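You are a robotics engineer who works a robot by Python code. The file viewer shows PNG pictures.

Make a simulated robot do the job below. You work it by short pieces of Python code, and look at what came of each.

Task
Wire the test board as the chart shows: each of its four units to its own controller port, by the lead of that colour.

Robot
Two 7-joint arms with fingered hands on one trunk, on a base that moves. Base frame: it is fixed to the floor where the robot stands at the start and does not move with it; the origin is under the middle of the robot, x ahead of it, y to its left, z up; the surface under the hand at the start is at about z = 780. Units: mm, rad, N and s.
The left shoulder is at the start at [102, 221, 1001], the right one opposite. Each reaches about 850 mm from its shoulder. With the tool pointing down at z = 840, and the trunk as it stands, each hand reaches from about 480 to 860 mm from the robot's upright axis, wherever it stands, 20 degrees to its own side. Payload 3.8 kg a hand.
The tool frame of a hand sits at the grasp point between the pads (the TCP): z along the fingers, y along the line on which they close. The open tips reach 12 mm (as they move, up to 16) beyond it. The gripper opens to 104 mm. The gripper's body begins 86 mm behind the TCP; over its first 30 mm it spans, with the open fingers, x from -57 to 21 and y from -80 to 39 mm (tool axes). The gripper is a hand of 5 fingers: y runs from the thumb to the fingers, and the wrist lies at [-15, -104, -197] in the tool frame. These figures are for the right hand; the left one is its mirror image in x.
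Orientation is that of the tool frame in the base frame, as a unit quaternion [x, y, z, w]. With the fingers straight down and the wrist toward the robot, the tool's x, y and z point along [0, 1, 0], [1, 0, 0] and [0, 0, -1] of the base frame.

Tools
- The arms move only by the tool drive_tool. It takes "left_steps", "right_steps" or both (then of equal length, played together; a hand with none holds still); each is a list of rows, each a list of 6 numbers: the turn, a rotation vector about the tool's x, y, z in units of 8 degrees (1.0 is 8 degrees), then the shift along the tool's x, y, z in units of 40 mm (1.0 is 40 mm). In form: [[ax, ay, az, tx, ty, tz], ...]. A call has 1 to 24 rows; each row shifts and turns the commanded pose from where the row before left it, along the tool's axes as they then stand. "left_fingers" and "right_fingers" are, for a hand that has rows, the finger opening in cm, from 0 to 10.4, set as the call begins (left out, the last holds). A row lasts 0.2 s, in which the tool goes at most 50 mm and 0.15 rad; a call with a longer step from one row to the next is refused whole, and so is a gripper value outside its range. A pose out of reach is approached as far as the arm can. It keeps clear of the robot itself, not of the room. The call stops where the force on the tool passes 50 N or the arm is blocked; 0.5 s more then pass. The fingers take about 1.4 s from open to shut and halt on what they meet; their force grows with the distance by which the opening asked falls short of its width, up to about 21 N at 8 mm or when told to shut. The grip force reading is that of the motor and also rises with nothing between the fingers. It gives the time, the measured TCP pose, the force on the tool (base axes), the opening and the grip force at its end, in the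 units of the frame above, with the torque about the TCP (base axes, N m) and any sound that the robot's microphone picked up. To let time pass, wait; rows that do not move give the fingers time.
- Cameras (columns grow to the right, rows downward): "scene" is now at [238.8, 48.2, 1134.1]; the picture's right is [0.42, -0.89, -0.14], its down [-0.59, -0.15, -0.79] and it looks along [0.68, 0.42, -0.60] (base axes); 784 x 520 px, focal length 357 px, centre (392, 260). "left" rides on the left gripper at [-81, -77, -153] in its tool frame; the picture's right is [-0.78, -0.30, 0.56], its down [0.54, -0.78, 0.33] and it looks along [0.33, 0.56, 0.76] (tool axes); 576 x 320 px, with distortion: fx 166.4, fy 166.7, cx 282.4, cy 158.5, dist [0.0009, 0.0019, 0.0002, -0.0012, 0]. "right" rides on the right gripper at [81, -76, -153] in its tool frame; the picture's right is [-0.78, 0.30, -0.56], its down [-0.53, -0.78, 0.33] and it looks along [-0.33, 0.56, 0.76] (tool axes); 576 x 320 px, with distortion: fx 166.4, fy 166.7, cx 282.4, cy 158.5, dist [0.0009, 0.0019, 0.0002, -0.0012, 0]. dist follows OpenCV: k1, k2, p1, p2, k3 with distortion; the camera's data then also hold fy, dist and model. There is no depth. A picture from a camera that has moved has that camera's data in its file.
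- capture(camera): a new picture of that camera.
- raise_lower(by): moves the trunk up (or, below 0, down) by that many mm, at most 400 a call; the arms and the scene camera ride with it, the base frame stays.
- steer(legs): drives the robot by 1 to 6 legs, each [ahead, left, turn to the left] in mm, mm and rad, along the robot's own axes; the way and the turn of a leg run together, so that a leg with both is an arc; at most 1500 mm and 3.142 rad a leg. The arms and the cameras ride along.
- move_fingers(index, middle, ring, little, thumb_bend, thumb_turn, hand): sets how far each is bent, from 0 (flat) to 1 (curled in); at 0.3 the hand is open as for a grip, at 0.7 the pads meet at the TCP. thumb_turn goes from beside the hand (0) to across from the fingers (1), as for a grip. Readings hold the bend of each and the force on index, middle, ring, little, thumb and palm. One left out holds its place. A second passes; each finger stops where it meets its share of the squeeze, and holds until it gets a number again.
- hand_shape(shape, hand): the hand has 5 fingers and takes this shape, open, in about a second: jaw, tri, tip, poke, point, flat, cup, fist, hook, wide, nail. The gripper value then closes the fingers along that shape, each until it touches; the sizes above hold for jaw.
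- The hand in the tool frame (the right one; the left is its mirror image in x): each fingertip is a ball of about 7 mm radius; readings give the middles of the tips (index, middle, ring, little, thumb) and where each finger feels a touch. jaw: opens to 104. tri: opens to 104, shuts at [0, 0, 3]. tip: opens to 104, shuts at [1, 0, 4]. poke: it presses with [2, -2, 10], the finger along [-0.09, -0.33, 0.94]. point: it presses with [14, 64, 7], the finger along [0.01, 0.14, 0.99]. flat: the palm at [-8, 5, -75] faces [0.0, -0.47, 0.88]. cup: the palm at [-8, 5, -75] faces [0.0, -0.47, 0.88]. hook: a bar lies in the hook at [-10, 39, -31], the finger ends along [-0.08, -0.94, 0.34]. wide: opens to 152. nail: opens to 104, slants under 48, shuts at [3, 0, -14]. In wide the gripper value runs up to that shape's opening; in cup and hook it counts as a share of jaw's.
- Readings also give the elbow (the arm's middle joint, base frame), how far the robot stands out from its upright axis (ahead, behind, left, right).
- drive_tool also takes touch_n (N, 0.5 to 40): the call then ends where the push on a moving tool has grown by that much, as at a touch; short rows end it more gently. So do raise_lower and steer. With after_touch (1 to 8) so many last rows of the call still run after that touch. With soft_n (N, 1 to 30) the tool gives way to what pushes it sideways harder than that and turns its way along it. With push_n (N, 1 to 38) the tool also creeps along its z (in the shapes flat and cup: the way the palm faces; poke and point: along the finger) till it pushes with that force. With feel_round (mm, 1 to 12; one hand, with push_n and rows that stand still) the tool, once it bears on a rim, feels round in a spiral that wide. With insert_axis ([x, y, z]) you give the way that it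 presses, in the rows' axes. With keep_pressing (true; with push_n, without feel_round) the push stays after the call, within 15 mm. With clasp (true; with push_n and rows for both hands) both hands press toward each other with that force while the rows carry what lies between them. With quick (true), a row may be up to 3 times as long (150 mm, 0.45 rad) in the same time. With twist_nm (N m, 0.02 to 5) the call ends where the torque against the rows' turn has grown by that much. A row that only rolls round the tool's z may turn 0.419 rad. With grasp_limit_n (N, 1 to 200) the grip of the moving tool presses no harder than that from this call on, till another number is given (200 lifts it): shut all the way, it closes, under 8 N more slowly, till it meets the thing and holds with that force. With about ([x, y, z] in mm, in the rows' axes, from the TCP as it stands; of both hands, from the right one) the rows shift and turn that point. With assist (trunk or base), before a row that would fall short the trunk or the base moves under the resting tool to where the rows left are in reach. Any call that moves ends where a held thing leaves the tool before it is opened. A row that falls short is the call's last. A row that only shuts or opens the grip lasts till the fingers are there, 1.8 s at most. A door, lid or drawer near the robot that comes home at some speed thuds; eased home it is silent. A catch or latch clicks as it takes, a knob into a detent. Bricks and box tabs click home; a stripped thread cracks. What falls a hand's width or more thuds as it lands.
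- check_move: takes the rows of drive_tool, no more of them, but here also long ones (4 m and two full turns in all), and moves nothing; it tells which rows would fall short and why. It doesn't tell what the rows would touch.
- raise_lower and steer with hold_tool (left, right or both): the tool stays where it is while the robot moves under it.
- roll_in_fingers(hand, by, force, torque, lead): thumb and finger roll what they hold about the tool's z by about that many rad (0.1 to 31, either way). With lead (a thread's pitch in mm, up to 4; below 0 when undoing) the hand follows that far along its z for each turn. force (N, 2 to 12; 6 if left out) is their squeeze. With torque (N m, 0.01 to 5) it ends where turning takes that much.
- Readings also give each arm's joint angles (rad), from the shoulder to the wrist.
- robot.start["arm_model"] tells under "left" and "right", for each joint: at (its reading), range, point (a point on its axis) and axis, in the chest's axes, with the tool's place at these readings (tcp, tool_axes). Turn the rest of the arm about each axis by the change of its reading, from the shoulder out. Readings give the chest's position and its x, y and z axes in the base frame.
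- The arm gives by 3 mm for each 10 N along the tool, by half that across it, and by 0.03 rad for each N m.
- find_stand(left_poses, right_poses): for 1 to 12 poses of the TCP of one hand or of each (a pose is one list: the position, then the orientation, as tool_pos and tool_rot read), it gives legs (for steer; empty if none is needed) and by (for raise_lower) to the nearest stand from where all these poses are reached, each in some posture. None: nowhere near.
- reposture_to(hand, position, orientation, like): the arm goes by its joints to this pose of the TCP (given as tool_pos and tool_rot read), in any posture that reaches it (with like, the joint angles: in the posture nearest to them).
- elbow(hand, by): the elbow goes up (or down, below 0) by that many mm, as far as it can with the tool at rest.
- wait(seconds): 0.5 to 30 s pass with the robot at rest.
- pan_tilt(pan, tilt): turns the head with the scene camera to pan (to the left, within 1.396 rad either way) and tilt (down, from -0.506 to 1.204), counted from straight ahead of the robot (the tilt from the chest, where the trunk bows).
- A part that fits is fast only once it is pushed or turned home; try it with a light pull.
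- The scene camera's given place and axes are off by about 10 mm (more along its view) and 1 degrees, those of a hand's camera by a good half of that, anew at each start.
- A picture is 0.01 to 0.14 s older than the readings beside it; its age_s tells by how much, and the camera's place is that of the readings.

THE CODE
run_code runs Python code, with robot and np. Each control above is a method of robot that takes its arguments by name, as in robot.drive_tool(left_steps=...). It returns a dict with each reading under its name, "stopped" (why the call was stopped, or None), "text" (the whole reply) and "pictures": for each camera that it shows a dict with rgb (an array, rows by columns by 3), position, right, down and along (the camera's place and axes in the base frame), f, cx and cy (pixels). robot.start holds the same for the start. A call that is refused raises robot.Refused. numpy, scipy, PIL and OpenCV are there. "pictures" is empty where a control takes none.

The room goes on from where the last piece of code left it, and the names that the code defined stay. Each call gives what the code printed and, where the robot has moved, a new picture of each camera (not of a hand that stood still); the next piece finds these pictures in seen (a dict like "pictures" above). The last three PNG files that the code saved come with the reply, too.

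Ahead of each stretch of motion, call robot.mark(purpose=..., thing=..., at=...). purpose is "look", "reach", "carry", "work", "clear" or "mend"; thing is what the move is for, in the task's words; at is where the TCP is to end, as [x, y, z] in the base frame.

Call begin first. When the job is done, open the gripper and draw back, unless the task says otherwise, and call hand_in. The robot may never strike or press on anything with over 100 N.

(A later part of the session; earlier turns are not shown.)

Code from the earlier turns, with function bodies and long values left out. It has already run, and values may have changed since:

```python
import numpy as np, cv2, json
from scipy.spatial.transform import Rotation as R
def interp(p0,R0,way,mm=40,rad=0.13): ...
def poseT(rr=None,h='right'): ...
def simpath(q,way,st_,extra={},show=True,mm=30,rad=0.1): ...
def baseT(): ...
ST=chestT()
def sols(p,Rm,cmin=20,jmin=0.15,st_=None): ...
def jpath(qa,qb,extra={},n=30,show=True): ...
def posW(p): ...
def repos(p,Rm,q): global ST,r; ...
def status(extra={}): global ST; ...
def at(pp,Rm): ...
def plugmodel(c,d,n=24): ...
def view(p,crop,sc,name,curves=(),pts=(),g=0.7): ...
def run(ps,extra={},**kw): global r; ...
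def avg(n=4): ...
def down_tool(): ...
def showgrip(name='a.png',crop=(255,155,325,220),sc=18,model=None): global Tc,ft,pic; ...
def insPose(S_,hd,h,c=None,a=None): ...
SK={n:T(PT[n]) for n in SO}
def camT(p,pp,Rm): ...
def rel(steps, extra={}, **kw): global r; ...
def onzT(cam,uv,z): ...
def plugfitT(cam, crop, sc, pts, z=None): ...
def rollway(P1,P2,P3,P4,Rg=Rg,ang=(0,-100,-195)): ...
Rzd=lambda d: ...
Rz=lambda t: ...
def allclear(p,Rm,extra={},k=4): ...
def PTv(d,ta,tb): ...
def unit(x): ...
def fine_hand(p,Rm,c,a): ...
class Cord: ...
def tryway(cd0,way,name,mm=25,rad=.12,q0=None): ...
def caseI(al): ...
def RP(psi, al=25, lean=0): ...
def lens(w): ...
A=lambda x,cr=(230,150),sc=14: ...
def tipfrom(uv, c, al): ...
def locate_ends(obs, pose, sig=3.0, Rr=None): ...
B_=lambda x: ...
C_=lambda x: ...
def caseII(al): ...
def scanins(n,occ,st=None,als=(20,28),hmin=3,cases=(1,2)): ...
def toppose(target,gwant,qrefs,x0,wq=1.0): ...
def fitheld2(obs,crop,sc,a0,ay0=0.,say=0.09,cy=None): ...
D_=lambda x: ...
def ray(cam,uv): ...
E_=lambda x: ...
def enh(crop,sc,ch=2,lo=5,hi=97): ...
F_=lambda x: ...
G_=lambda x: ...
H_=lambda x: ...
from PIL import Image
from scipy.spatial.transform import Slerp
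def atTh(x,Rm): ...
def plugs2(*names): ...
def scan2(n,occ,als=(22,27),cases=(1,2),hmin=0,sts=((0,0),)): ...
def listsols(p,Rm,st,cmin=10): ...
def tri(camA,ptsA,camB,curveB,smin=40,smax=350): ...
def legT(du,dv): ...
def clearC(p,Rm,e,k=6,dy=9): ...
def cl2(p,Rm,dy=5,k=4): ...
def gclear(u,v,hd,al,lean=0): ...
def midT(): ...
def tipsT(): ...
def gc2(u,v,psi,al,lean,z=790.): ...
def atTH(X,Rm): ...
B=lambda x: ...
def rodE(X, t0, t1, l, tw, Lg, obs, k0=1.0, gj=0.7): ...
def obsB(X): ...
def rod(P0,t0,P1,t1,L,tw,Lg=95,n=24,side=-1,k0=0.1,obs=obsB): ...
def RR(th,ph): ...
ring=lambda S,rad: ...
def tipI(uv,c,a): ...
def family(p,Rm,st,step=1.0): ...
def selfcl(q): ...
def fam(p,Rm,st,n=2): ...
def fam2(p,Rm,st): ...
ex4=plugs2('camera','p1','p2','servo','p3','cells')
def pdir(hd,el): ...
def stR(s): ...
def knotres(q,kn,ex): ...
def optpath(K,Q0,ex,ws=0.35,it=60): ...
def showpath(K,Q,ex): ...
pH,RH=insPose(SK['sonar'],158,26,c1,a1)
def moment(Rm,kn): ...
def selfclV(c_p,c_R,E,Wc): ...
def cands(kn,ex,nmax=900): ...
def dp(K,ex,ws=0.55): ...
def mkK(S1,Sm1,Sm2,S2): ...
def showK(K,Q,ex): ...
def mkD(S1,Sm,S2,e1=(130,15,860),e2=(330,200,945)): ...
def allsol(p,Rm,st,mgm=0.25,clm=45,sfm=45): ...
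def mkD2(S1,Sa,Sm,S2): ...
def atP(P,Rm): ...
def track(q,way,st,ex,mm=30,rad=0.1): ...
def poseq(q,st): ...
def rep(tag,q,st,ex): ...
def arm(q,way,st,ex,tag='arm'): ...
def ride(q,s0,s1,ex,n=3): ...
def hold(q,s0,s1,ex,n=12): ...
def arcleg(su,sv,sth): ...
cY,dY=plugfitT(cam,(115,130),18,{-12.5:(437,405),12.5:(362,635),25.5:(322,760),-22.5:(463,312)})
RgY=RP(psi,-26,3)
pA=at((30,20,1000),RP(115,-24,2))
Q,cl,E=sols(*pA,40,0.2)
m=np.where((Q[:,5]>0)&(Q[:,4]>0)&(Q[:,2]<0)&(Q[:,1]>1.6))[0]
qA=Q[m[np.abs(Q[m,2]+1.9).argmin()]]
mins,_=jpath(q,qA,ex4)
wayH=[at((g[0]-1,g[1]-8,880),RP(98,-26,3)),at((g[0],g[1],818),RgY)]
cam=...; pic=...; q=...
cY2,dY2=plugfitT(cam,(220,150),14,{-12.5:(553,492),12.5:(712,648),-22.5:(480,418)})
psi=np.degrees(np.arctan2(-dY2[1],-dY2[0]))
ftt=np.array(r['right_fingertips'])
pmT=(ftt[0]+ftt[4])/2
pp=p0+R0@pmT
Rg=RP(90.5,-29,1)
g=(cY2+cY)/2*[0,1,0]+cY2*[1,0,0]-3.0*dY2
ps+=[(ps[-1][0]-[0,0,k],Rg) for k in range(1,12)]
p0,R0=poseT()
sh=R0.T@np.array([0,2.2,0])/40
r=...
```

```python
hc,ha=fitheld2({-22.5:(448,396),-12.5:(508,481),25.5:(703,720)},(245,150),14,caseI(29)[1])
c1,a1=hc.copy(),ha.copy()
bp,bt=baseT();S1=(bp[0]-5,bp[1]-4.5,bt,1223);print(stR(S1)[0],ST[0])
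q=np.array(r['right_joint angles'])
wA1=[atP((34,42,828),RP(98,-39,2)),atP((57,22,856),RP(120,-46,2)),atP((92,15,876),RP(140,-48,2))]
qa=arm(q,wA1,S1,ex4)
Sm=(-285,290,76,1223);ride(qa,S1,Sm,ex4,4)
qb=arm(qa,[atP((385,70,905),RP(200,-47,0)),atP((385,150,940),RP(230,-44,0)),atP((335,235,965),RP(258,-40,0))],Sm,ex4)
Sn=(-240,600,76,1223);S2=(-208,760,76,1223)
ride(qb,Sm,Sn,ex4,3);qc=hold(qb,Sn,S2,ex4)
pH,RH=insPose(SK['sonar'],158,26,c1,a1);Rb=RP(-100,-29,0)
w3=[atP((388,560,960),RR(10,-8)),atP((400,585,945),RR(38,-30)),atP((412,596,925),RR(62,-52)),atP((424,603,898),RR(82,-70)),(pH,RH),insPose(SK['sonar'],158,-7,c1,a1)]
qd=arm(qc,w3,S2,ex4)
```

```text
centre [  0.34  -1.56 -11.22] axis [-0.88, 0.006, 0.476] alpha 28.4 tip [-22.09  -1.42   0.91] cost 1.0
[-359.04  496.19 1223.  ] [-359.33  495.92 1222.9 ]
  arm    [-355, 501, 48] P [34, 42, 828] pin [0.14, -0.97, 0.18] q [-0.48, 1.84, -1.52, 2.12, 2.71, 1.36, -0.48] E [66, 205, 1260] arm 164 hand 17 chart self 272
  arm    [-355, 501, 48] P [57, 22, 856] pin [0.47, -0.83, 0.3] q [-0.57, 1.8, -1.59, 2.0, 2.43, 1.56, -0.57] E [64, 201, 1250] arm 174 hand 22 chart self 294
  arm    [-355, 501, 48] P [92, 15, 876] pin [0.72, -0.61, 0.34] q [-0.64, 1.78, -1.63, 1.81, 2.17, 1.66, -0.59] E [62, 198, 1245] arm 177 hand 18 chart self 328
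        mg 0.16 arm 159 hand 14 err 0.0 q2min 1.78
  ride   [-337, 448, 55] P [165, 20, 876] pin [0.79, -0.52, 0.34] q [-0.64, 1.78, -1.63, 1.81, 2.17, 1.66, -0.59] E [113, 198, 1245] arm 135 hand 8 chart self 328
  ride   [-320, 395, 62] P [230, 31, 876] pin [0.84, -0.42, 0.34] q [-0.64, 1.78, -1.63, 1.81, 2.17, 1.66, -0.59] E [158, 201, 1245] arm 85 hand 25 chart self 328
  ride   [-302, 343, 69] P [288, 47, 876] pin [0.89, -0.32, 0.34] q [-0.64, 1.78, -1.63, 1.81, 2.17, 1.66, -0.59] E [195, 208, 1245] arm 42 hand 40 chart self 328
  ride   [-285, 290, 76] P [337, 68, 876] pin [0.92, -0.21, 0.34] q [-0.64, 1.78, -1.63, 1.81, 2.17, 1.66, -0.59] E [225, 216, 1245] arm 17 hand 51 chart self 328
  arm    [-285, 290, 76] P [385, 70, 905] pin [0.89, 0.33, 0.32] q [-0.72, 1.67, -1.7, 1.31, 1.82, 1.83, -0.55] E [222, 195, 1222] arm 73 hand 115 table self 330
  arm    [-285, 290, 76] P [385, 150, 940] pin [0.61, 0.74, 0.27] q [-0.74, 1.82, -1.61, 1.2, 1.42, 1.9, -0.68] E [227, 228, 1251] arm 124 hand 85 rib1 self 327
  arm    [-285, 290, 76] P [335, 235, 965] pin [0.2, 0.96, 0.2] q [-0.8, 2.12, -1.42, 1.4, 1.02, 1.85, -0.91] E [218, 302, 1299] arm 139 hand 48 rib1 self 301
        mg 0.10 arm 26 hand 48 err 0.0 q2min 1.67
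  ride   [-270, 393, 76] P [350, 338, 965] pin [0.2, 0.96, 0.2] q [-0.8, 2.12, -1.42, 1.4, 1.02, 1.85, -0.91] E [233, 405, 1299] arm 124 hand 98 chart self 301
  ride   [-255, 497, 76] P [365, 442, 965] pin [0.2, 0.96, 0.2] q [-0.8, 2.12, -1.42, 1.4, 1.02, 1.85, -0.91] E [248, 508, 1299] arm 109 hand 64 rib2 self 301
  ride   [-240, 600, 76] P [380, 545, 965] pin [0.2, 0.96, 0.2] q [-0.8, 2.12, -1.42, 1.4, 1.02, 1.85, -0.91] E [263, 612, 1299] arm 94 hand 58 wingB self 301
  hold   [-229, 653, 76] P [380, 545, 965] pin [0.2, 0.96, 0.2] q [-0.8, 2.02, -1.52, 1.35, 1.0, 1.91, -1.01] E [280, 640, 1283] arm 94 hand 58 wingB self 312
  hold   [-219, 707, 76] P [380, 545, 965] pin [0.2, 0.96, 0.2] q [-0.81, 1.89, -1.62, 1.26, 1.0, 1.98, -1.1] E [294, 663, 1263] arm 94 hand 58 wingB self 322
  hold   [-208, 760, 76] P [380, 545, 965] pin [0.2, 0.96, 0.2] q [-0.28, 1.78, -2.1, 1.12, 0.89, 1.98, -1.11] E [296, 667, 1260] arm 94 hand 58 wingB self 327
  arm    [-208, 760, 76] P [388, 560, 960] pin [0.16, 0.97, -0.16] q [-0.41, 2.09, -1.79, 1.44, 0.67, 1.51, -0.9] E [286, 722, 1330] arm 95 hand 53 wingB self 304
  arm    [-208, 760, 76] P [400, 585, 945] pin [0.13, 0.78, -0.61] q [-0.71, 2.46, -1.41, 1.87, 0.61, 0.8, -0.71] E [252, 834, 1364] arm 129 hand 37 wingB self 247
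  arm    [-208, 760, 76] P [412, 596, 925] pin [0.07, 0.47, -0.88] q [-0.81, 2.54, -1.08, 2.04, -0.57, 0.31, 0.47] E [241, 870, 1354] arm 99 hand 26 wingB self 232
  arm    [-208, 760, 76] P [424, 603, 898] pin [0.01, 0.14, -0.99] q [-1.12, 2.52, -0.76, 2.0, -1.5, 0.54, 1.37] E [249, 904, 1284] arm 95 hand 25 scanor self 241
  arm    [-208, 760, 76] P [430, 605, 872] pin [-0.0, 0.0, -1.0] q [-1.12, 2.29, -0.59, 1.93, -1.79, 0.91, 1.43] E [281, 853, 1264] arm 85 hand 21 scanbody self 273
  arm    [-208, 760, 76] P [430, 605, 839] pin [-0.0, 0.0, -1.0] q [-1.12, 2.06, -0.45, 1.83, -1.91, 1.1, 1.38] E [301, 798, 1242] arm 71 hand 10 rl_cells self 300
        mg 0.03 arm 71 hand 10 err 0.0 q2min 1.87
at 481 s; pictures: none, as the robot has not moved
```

```python
wA1=[atP((34,42,828),RP(98,-39,2)),atP((57,18,858),RP(120,-45,2)),atP((92,8,882),RP(140,-46,2))]
qa=arm(q,wA1,S1,ex4)
Q,cl,E=sols(*wA1[-1],40,0.1);m=np.where((Q[:,5]>0)&(Q[:,4]>0)&(Q[:,2]<0)&(Q[:,1]>1.6))[0]
for i in m: print(Q[i].round(2).tolist(),E[i].round(0))
qa2=Q[m[np.abs(Q[m,0]+0.05).argmin()]]
Sm=(-285,245,76,1223);ride(qa2,S1,Sm,ex4,5)
qb=arm(qa2,[atP((380,55,905),RP(200,-44,0)),atP((380,140,940),RP(230,-40,0)),atP((335,225,965),RP(258,-34,0))],Sm,ex4)
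Sn=(-235,570,76,1223);S2=(-208,760,76,1223)
ride(qb,Sm,Sn,ex4,3);qc=hold(qb,Sn,S2,ex4)
qd=arm(qc,w3,S2,ex4)
```

```text
arm    [-355, 501, 48] P [34, 42, 828] pin [0.14, -0.97, 0.18] q [-0.48, 1.84, -1.52, 2.12, 2.71, 1.36, -0.48] E [66, 205, 1260] arm 164 hand 17 chart self 272
  arm    [-355, 501, 48] P [57, 18, 858] pin [0.48, -0.83, 0.29] q [-0.58, 1.8, -1.6, 1.99, 2.41, 1.55, -0.54] E [64, 201, 1251] arm 176 hand 27 chart self 297
  arm    [-355, 501, 48] P [92, 8, 882] pin [0.73, -0.62, 0.3] q [-0.65, 1.79, -1.65, 1.79, 2.14, 1.66, -0.53] E [63, 199, 1247] arm 181 hand 26 chart self 328
        mg 0.16 arm 159 hand 14 err 0.0 q2min 1.79
[-1.05, 1.8, -1.32, 1.79, 2.22, 1.72, -0.48] [  73.  211. 1230.]
[-0.79, 1.79, -1.53, 1.79, 2.17, 1.68, -0.51] [  67.  203. 1242.]
[-0.53, 1.79, -1.75, 1.79, 2.12, 1.63, -0.54] [  59.  196. 1253.]
[-0.28, 1.81, -1.95, 1.79, 2.07, 1.59, -0.57] [  51.  188. 1263.]
[-0.08, 1.83, -2.11, 1.79, 2.03, 1.54, -0.59] [  42.  180. 1273.]
[0.09, 1.87, -2.23, 1.79, 1.98, 1.5, -0.61] [  32.  173. 1282.]
[0.24, 1.9, -2.33, 1.79, 1.93, 1.45, -0.63] [  21.  165. 1291.]
[0.35, 1.94, -2.39, 1.79, 1.89, 1.4, -0.65] [  10.  158. 1298.]
[0.45, 1.99, -2.45, 1.79, 1.85, 1.35, -0.66] [  -2.  151. 1305.]
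  ride   [-341, 450, 54] P [153, 4, 882] pin [0.78, -0.54, 0.3] q [-0.08, 1.83, -2.11, 1.79, 2.03, 1.54, -0.59] E [86, 169, 1273] arm 158 hand 26 chart self 325
  ride   [-327, 399, 59] P [207, 2, 882] pin [0.83, -0.46, 0.3] q [-0.08, 1.83, -2.11, 1.79, 2.03, 1.54, -0.59] E [125, 161, 1273] arm 122 hand 39 chart self 325
  ride   [-313, 347, 65] P [257, 5, 882] pin [0.87, -0.38, 0.3] q [-0.08, 1.83, -2.11, 1.79, 2.03, 1.54, -0.59] E [160, 154, 1273] arm 91 hand 60 chart self 325
  ride   [-299, 296, 70] P [302, 10, 882] pin [0.91, -0.3, 0.3] q [-0.08, 1.83, -2.11, 1.79, 2.03, 1.54, -0.59] E [190, 150, 1273] arm 72 hand 81 chart self 325
  ride   [-285, 245, 76] P [341, 18, 882] pin [0.93, -0.21, 0.3] q [-0.08, 1.83, -2.11, 1.79, 2.03, 1.54, -0.59] E [216, 147, 1273] arm 68 hand 92 table2 self 325
  arm    [-285, 245, 76] P [380, 55, 905] pin [0.9, 0.33, 0.27] q [-0.14, 1.81, -2.07, 1.43, 1.61, 1.64, -0.56] E [218, 149, 1267] arm 104 hand 115 table self 326
  arm    [-285, 245, 76] P [380, 140, 940] pin [0.63, 0.75, 0.2] q [-0.2, 1.97, -1.8, 1.34, 1.11, 1.63, -0.58] E [214, 171, 1305] arm 141 hand 82 rib1 self 317
  arm    [-285, 245, 76] P [335, 225, 965] pin [0.2, 0.97, 0.1] q [-0.32, 2.19, -1.45, 1.47, 0.69, 1.55, -0.61] E [200, 218, 1353] arm 135 hand 48 rib1 self 292
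        mg 0.37 arm 73 hand 48 err 0.0 q2min 1.81
  ride   [-268, 353, 76] P [352, 333, 965] pin [0.2, 0.97, 0.1] q [-0.32, 2.19, -1.45, 1.47, 0.69, 1.55, -0.61] E [216, 327, 1353] arm 119 hand 99 chart self 292
  ride   [-252, 462, 76] P [368, 442, 965] pin [0.2, 0.97, 0.1] q [-0.32, 2.19, -1.45, 1.47, 0.69, 1.55, -0.61] E [233, 435, 1353] arm 102 hand 67 rib2 self 292
  ride   [-235, 570, 76] P [385, 550, 965] pin [0.2, 0.97, 0.1] q [-0.32, 2.19, -1.45, 1.47, 0.69, 1.55, -0.61] E [250, 543, 1353] arm 85 hand 60 wingB self 292
  hold   [-226, 633, 76] P [385, 550, 965] pin [0.2, 0.97, 0.1] q [-0.29, 2.12, -1.62, 1.42, 0.69, 1.64, -0.74] E [264, 590, 1339] arm 85 hand 60 wingB self 301
  hold   [-217, 697, 76] P [385, 550, 965] pin [0.2, 0.97, 0.1] q [-0.26, 2.01, -1.81, 1.32, 0.71, 1.74, -0.87] E [280, 634, 1317] arm 85 hand 60 wingB self 312
  hold   [-208, 760, 76] P [385, 550, 965] pin [0.2, 0.97, 0.1] q [-0.24, 1.87, -2.04, 1.17, 0.79, 1.87, -1.0] E [295, 674, 1281] arm 85 hand 60 wingB self 323
  arm    [-208, 760, 76] P [388, 560, 960] pin [0.16, 0.97, -0.16] q [-0.36, 2.1, -1.81, 1.44, 0.64, 1.49, -0.88] E [284, 717, 1334] arm 95 hand 53 wingB self 303
  arm    [-208, 760, 76] P [400, 585, 945] pin [0.13, 0.78, -0.61] q [-0.68, 2.45, -1.42, 1.87, 0.57, 0.78, -0.68] E [251, 828, 1369] arm 129 hand 37 wingB self 248
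  arm    [-208, 760, 76] P [412, 596, 925] pin [0.07, 0.47, -0.88] q [-0.81, 2.54, -1.08, 2.04, -0.57, 0.31, 0.47] E [241, 870, 1354] arm 99 hand 26 wingB self 232
  arm    [-208, 760, 76] P [424, 603, 898] pin [0.01, 0.14, -0.99] q [-1.12, 2.52, -0.76, 2.0, -1.5, 0.54, 1.37] E [249, 904, 1284] arm 95 hand 25 scanor self 241
  arm    [-208, 760, 76] P [430, 605, 872] pin [-0.0, 0.0, -1.0] q [-1.12, 2.29, -0.59, 1.93, -1.79, 0.91, 1.43] E [281, 853, 1264] arm 85 hand 21 scanbody self 273
  arm    [-208, 760, 76] P [430, 605, 839] pin [-0.0, 0.0, -1.0] q [-1.12, 2.06, -0.45, 1.83, -1.91, 1.1, 1.38] E [301, 798, 1242] arm 71 hand 10 rl_cells self 300
        mg 0.03 arm 71 hand 10 err 0.0 q2min 1.95
at 481 s; pictures: none, as the robot has not moved
```

```python
p0,R0=poseT();ps=interp(p0,R0,wA1[:2],12,0.09);print(len(ps))
run(ps,ex4,right_fingers=0,grasp_limit_n=7)
q=np.array(r['right_joint angles']);mins,_=jpath(q,qa2,ex4)
if mins[1][0]>15 and r['stopped'] is None and r['right_gripper_width']>4: repos(*wA1[-1],qa2)
tipsT();showgrip('b.png',(245,150,325,230),14,model=(hc,ha))
cam=camT(pic,*poseT());view(cam,(0,0,576,320),3,'a.png',[],[])
```

```text
8
stop: None t 483.0 tcpT [ 62.76  13.52 851.7 ] z-axis [0.37, -0.6, -0.71] F [ 0.16  0.28 -0.9 ] w 7.3 grip 2.8 [3.2, 0.1, 0.1, 0.1, 3.2, 0.0]
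   q [-0.579, 1.81, -1.607, 1.998, 2.407, 1.548, -0.538] elbow [  68.7   203.07 1254.7 ] armcl 177 hand 28 ('chart', 1) chest [-359.27  495.71 1222.9 ]
   ['stops so far: 1']
   pinch [ 55.69  23.58 860.64] err [0.09 1.69 1.34] rot 0.002
  jpath arm 177 hand 24 ('chart', 1) tcp [[61.0, 12.0, 852.0], [74.0, 10.0, 857.0], [85.0, 9.0, 863.0], [93.0, 7.0, 867.0], [97.0, 6.0, 872.0]]
stop: None t 484.5 tcpT [100.16   3.61 875.4 ] z-axis [0.56, -0.45, -0.7] F [0.16 0.28 0.4 ] w 7.3 grip 3.5 [2.8, 0.1, 0.0, 0.0, 2.7, 0.0]
   q [-0.094, 1.831, -2.1, 1.791, 2.032, 1.553, -0.583] elbow [  45.54  181.89 1274.4 ] armcl 196 hand 27 ('chart', 1) chest [-356.9   497.39 1222.  ]
   ['stops so far: 1']
   index [ 95.49  18.94 882.33] thumb [ 82.4    1.07 884.96] touch [[95.3, 13.0, 882.1], None, None, None, [87.5, 5.2, 881.8]]
tips [  4.6   8.9 -14.3] [  1.1 -13.1 -15.5] dist 22.3 {'right_touch': [[2.1, 4.2, -11.6], None, None, None, [2.7, -6.8, -12.3]]}
at 485 s; pictures: scene, right, b.png, a.png
```

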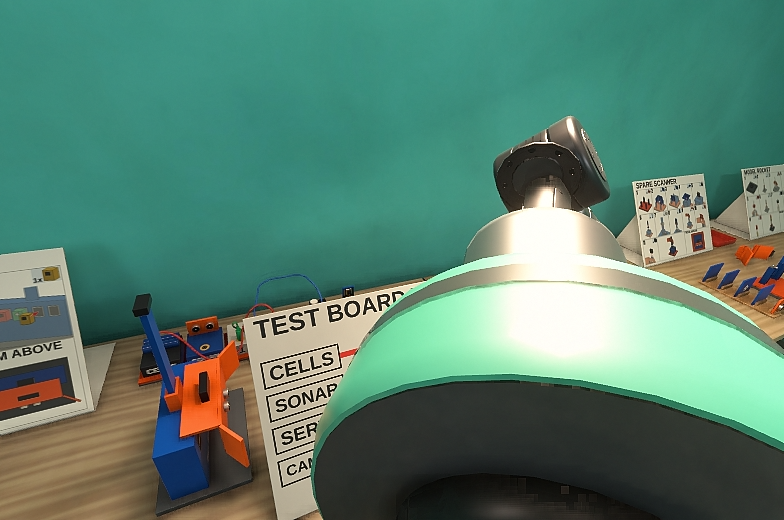

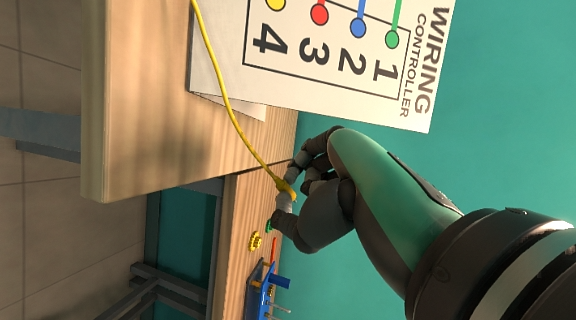

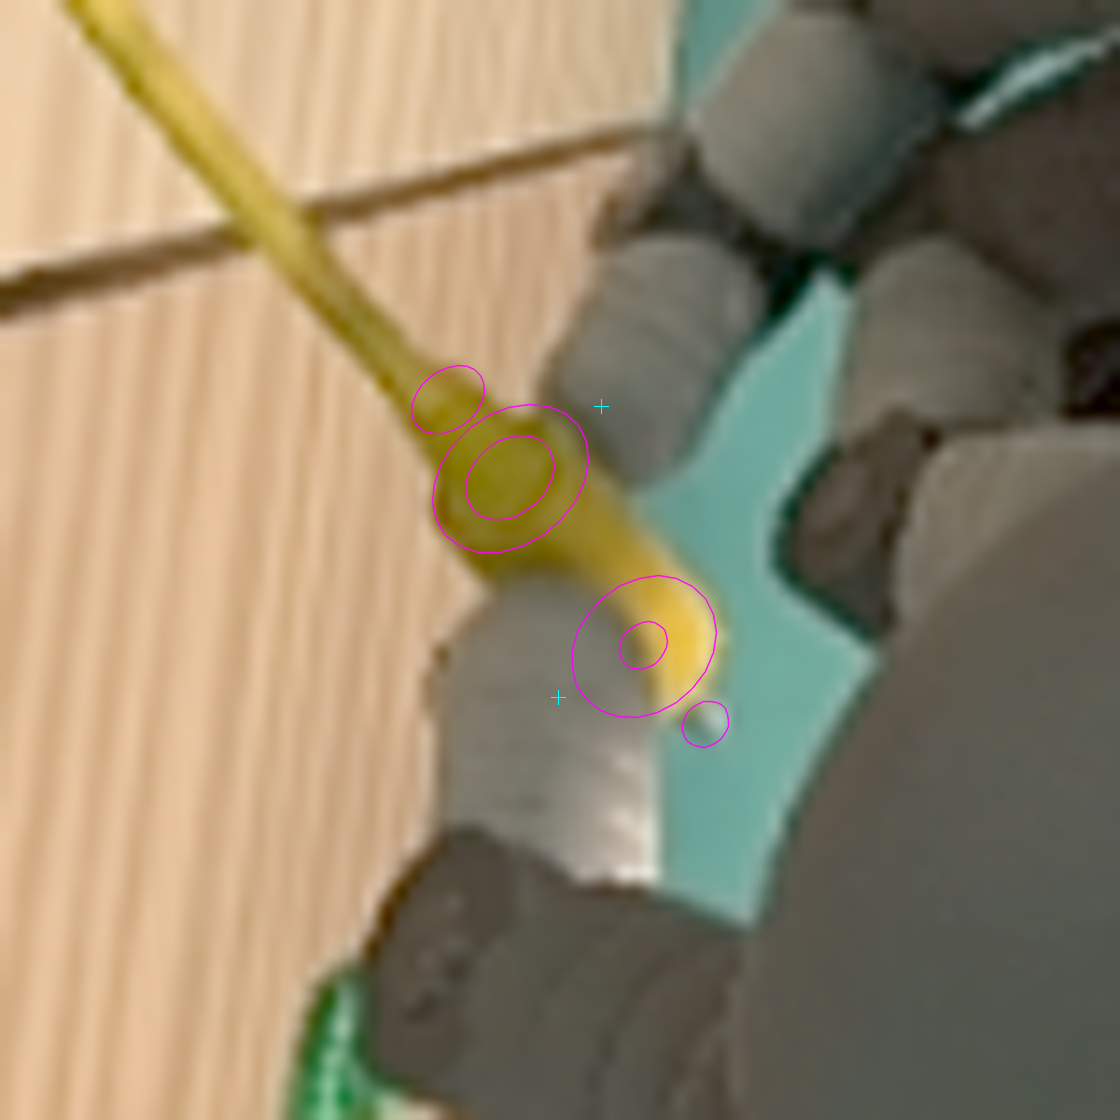

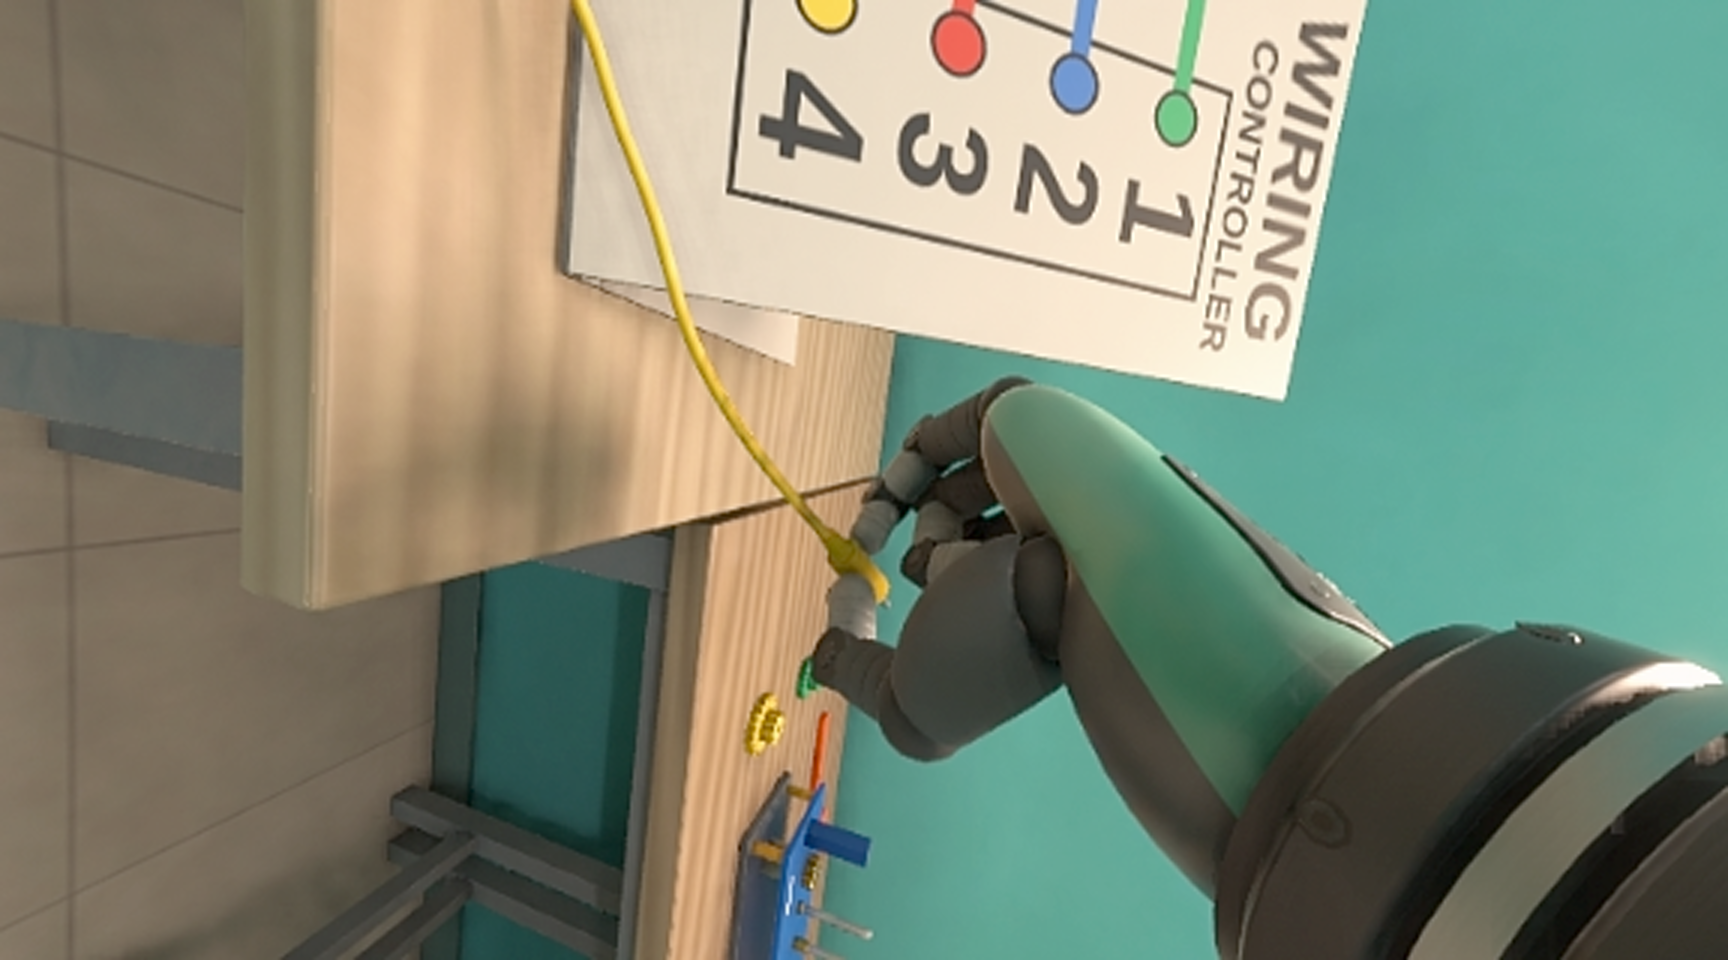

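```python
q=np.array(r['right_joint angles']);bp,bt=baseT();leg=arcleg(-280,250,76);print(leg)
offc=ST[0]-stR((bp[0],bp[1],bt,ST[0][2]))[0]
def arcpts(leg,n=8):
    bp,bt=baseT();out=[]
    for k in range(1,n+1):
        f=k/n;dth=leg[2]*f;s=1 if abs(dth)<1e-6 else np.sin(dth/2)/(dth/2);d=Rz(np.radians(bt)+dth/2)[:2,:2]@(np.array(leg[:2])*f*s)
        out.append((bp[0]+d[0]+offc[0],bp[1]+d[1]+offc[1],bt+np.degrees(dth),ST[0][2]))
    return out
for s in arcpts(leg): rep('arc',q,s,ex4)
```

```text
[-195.0066117501486, -182.9230221323516, 0.4842353907273956]
  arc    [-351, 468, 52] P [124, 3, 882] pin [0.76, -0.57, 0.3] q [-0.09, 1.83, -2.1, 1.79, 2.03, 1.55, -0.58] E [66, 174, 1272] arm 177 hand 30 chart self 325
  arc    [-347, 435, 55] P [155, 0, 882] pin [0.79, -0.53, 0.3] q [-0.09, 1.83, -2.1, 1.79, 2.03, 1.55, -0.58] E [87, 166, 1272] arm 159 hand 30 chart self 325
  arc    [-341, 402, 59] P [187, -2, 882] pin [0.82, -0.48, 0.3] q [-0.09, 1.83, -2.1, 1.79, 2.03, 1.55, -0.58] E [108, 160, 1272] arm 138 hand 35 chart self 325
  arc    [-334, 370, 62] P [218, -2, 882] pin [0.85, -0.43, 0.3] q [-0.09, 1.83, -2.1, 1.79, 2.03, 1.55, -0.58] E [130, 155, 1272] arm 117 hand 48 chart self 325
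  arc    [-324, 338, 66] P [249, 0, 882] pin [0.88, -0.38, 0.3] q [-0.09, 1.83, -2.1, 1.79, 2.03, 1.55, -0.58] E [152, 152, 1272] arm 98 hand 60 chart self 325
  arc    [-312, 307, 69] P [280, 4, 882] pin [0.9, -0.32, 0.3] q [-0.09, 1.83, -2.1, 1.79, 2.03, 1.55, -0.58] E [174, 150, 1272] arm 82 hand 76 chart self 325
  arc    [-298, 276, 73] P [311, 10, 882] pin [0.92, -0.27, 0.3] q [-0.09, 1.83, -2.1, 1.79, 2.03, 1.55, -0.58] E [196, 149, 1272] arm 71 hand 87 chart self 325
  arc    [-283, 246, 76] P [342, 18, 882] pin [0.93, -0.21, 0.3] q [-0.09, 1.83, -2.1, 1.79, 2.03, 1.55, -0.58] E [218, 149, 1272] arm 67 hand 92 table2 self 325
at 485 s; pictures: none, as the robot has not moved
```

```python
r=robot.steer(legs=[[0.72*x for x in leg]],touch_n=2.2);status(ex4);print(baseT());tipsT()
showgrip('b.png',(245,150,325,230),14,model=(hc,ha))
cam=camT(pic,*poseT());view(cam,(0,0,576,320),3,'a.png',[],[])
```

```text
stop: None t 489.3 tcpT [283.82   1.47 873.9 ] z-axis [0.68, -0.22, -0.69] F [0.35 0.24 0.1 ] w 6.9 grip 3.6 [2.6, 0.1, 0.0, 0.0, 2.7, 0.0]
   q [-0.096, 1.831, -2.098, 1.791, 2.033, 1.553, -0.583] elbow [ 171.3   145.45 1272.1 ] armcl 85 hand 73 ('chart', 13) chest [-315.56  307.42 1222.2 ]
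   ['stops so far: 1']
(array([-312.04,  313.46]), np.float64(68.19428709100451))
   index [274.13  14.24 880.83] thumb [268.    -7.06 883.41] touch [[275.4, 9.3, 880.2], None, None, None, [270.5, -1.6, 880.9]]
tips [  4.6   8.9 -14.3] [  1.1 -13.1 -15.5] dist 22.3 {'right_touch': [[2.9, 4.7, -11.9], None, None, None, [2.7, -7.2, -13.3]]}
at 489 s; pictures: scene, right, left, b.png, a.png
```

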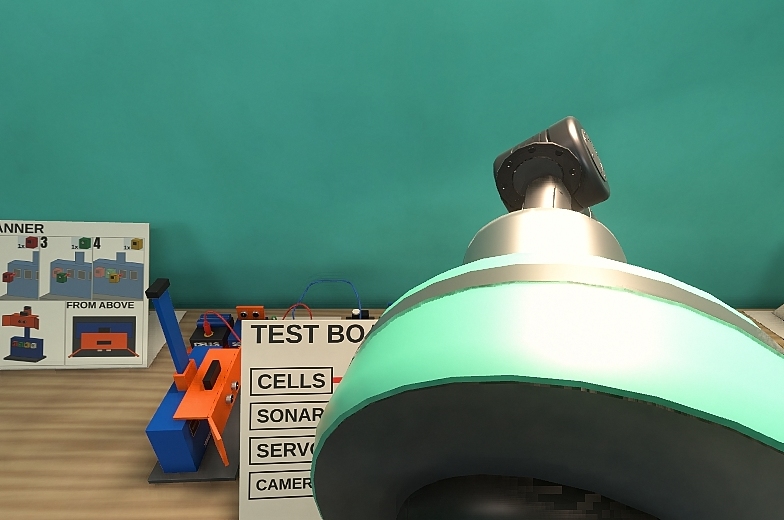

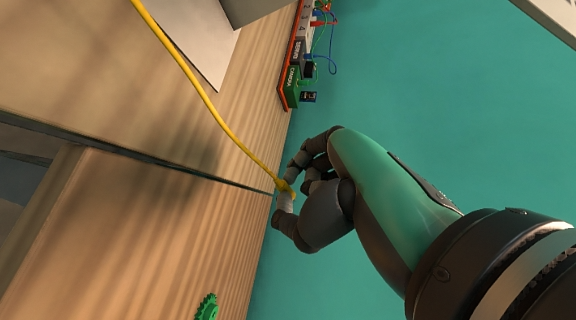

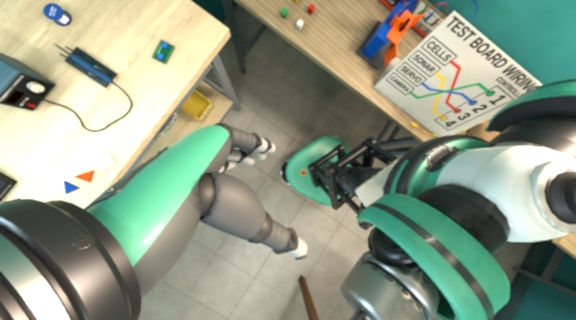

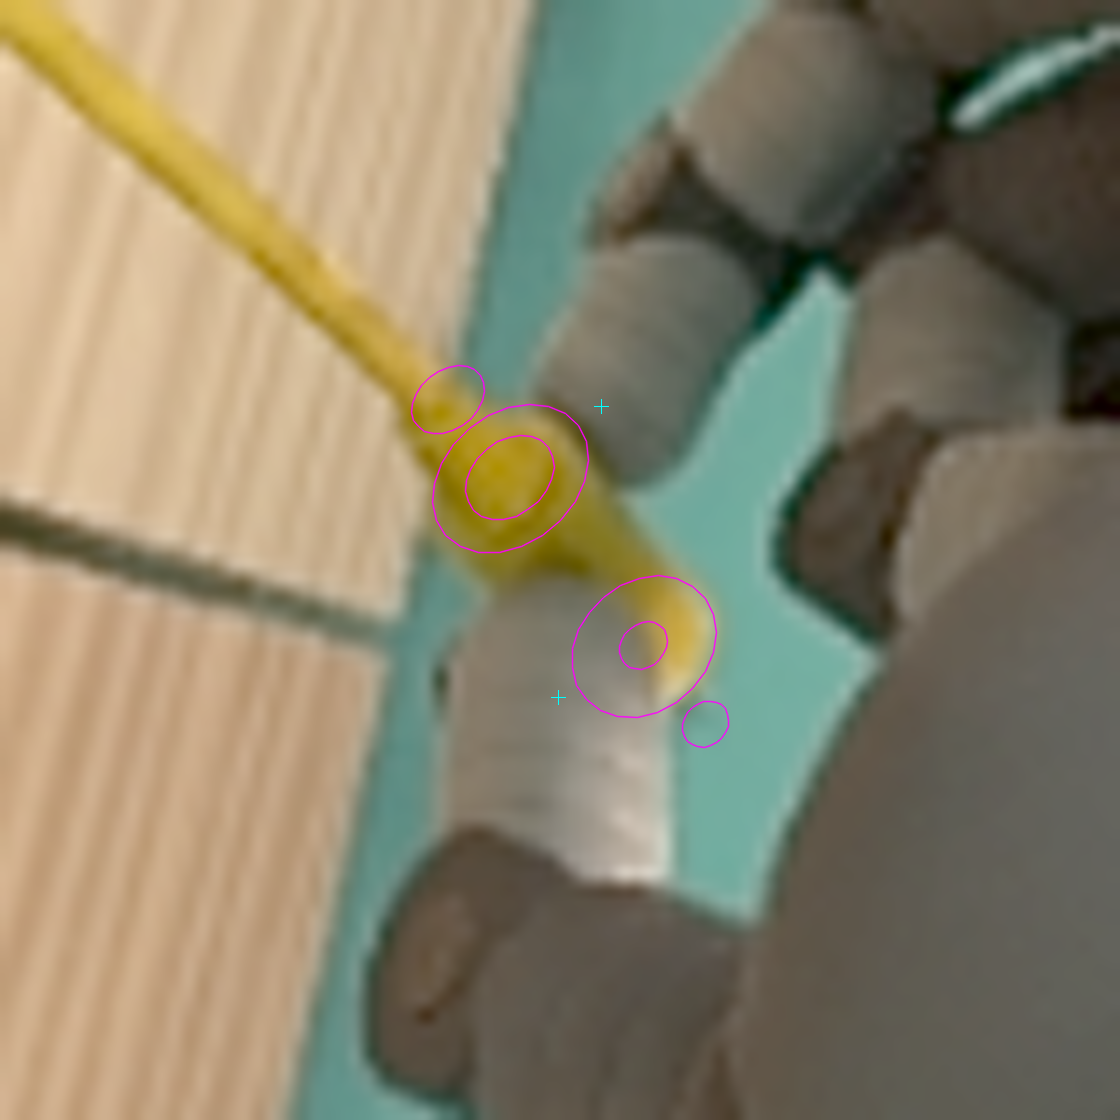

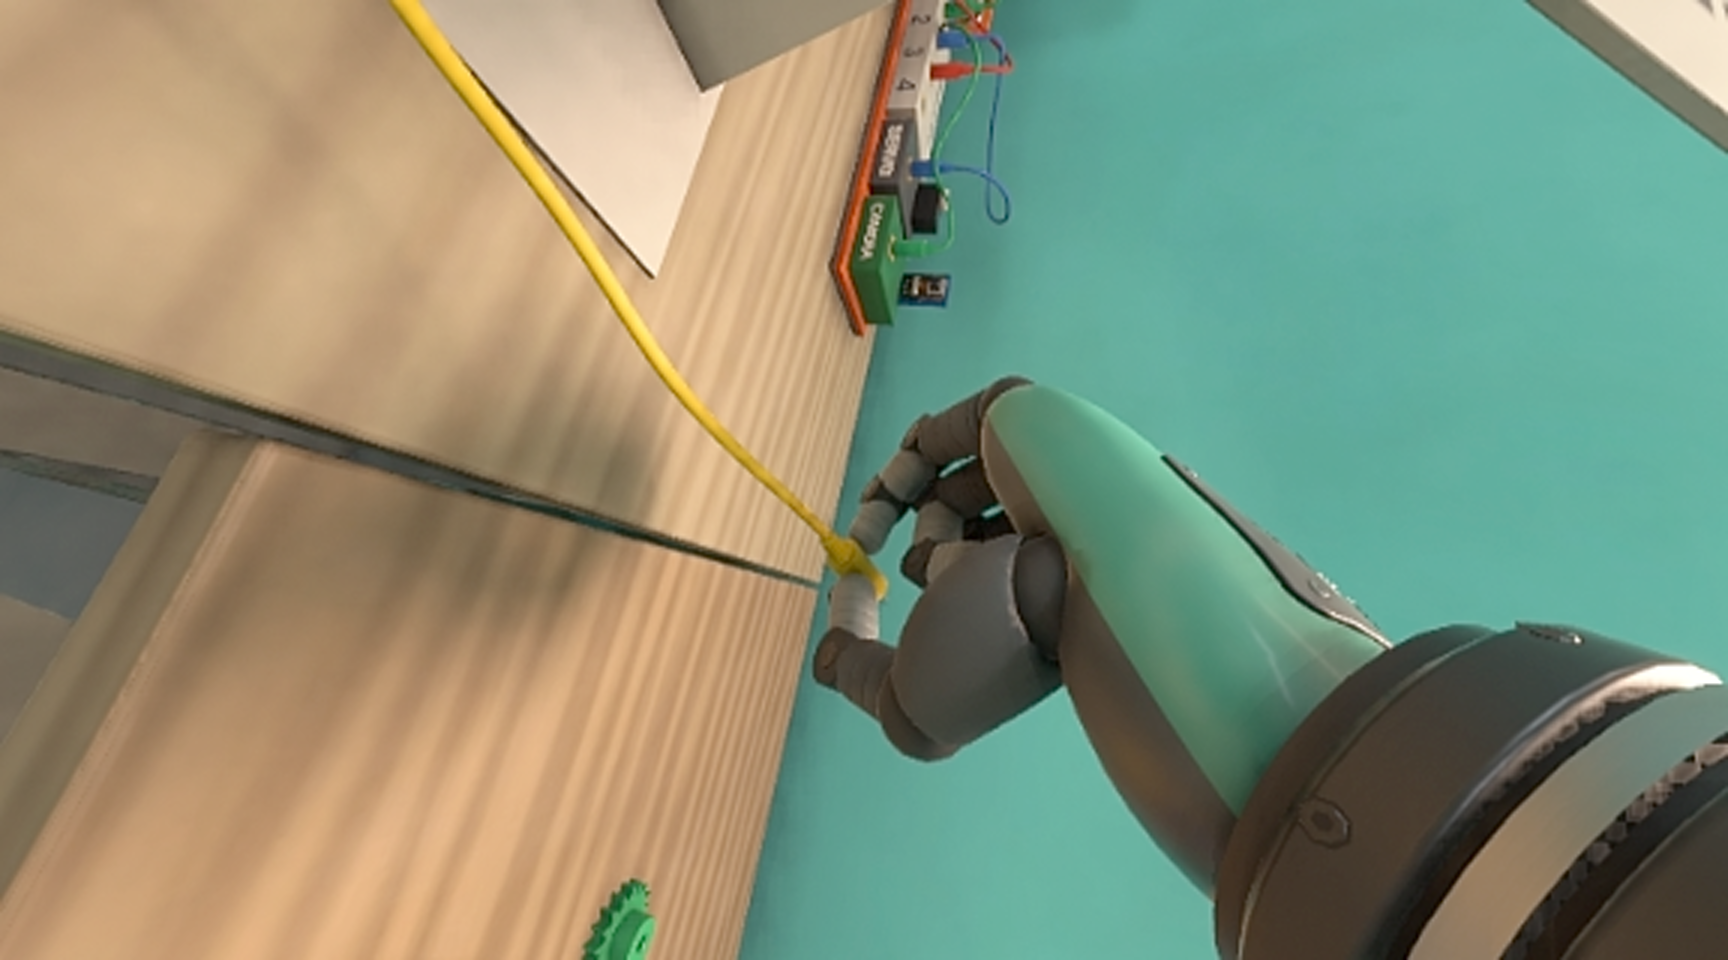

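```python
r=robot.steer(legs=[arcleg(-280,250,76)],touch_n=2.2);status(ex4);print(baseT())
q=np.array(r['right_joint angles'])
wA2=[atP((410,22,915),RP(175,-48,0)),atP((455,55,955),RP(190,-48,0))]
wA2b=[atP((440,130,970),RP(215,-44,0)),atP((390,195,970),RP(242,-38,0)),atP((338,232,968),RP(258,-35,0))]
qs,mg,al,hl,er,s2=track(q,wA2+wA2b,ST,ex4);print([x.round(2).tolist() for x in qs],mg,al,hl,er)
if r['stopped'] is None and mg>0.1 and al>45 and er<1:
    p0,R0=poseT();ps=interp(p0,R0,wA2,14,0.08);print(len(ps));run(ps,ex4)
tipsT();showgrip('b.png',(245,150,325,230),14,model=(hc,ha))
cam=camT(pic,*poseT());view(cam,(0,0,576,320),3,'a.png',[],[])
l=robot.capture(camera='left')['pictures']['left'];Image.fromarray(l['rgb'][40:200,360:576]).resize((1296,960),Image.LANCZOS).save('c.png')
```

```text
stop: None t 491.5 tcpT [351.09  21.1  874.1 ] z-axis [0.71, -0.13, -0.69] F [ 0.   0.  -0.2] w 6.9 grip 3.2 [2.6, 0.1, 0.0, 0.1, 2.6, 0.0]
   q [-0.096, 1.831, -2.098, 1.791, 2.033, 1.553, -0.583] elbow [ 220.55  150.46 1271.1 ] armcl 66 hand 93 ('table2', 3) chest [-283.93  242.1  1222.4 ]
   ['stops so far: 1']
(array([-280.91,  253.43]), np.float64(75.98651310478371))
[[-0.12, 1.88, -2.07, 1.59, 1.93, 1.49, -0.47], [-0.14, 1.9, -2.04, 1.37, 1.74, 1.55, -0.36], [-0.2, 1.96, -1.86, 1.27, 1.37, 1.64, -0.41], [-0.31, 2.06, -1.59, 1.3, 0.96, 1.66, -0.53], [-0.39, 2.2, -1.43, 1.48, 0.75, 1.59, -0.65]] 0.34623170353865884 74.3554519483524 53.73659506975322 0.01695126059298978
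11
stop: None t 494.2 tcpT [462.72  56.68 948.2 ] z-axis [0.73, 0.13, -0.67] F [0.16 0.28 0.1 ] w 6.9 grip 3.0 [2.8, 0.0, 0.1, 0.0, 2.7, 0.0]
   q [-0.145, 1.897, -2.049, 1.367, 1.744, 1.566, -0.363] elbow [ 216.97  160.83 1287.3 ] armcl 135 hand 136 ('wall', 11) chest [-283.53  241.51 1222.4 ]
   ['stops so far: 1']
   pinch [450.36  53.67 956.52] err [-0.45 -1.34  0.46] rot 0.002
   index [448.07  64.34 954.75] thumb [452.1   41.48 956.19] touch [[449.7, 58.4, 953.8], None, None, None, [453.2, 47.8, 954.1]]
tips [  3.9  10.1 -14.1] [  2.8 -13.1 -15.1] dist 23.2 {'right_touch': [[4.2, 4.0, -13.0], None, None, None, [2.9, -7.1, -12.1]]}
at 494 s; pictures: scene, right, left, b.png, a.png, c.png
```

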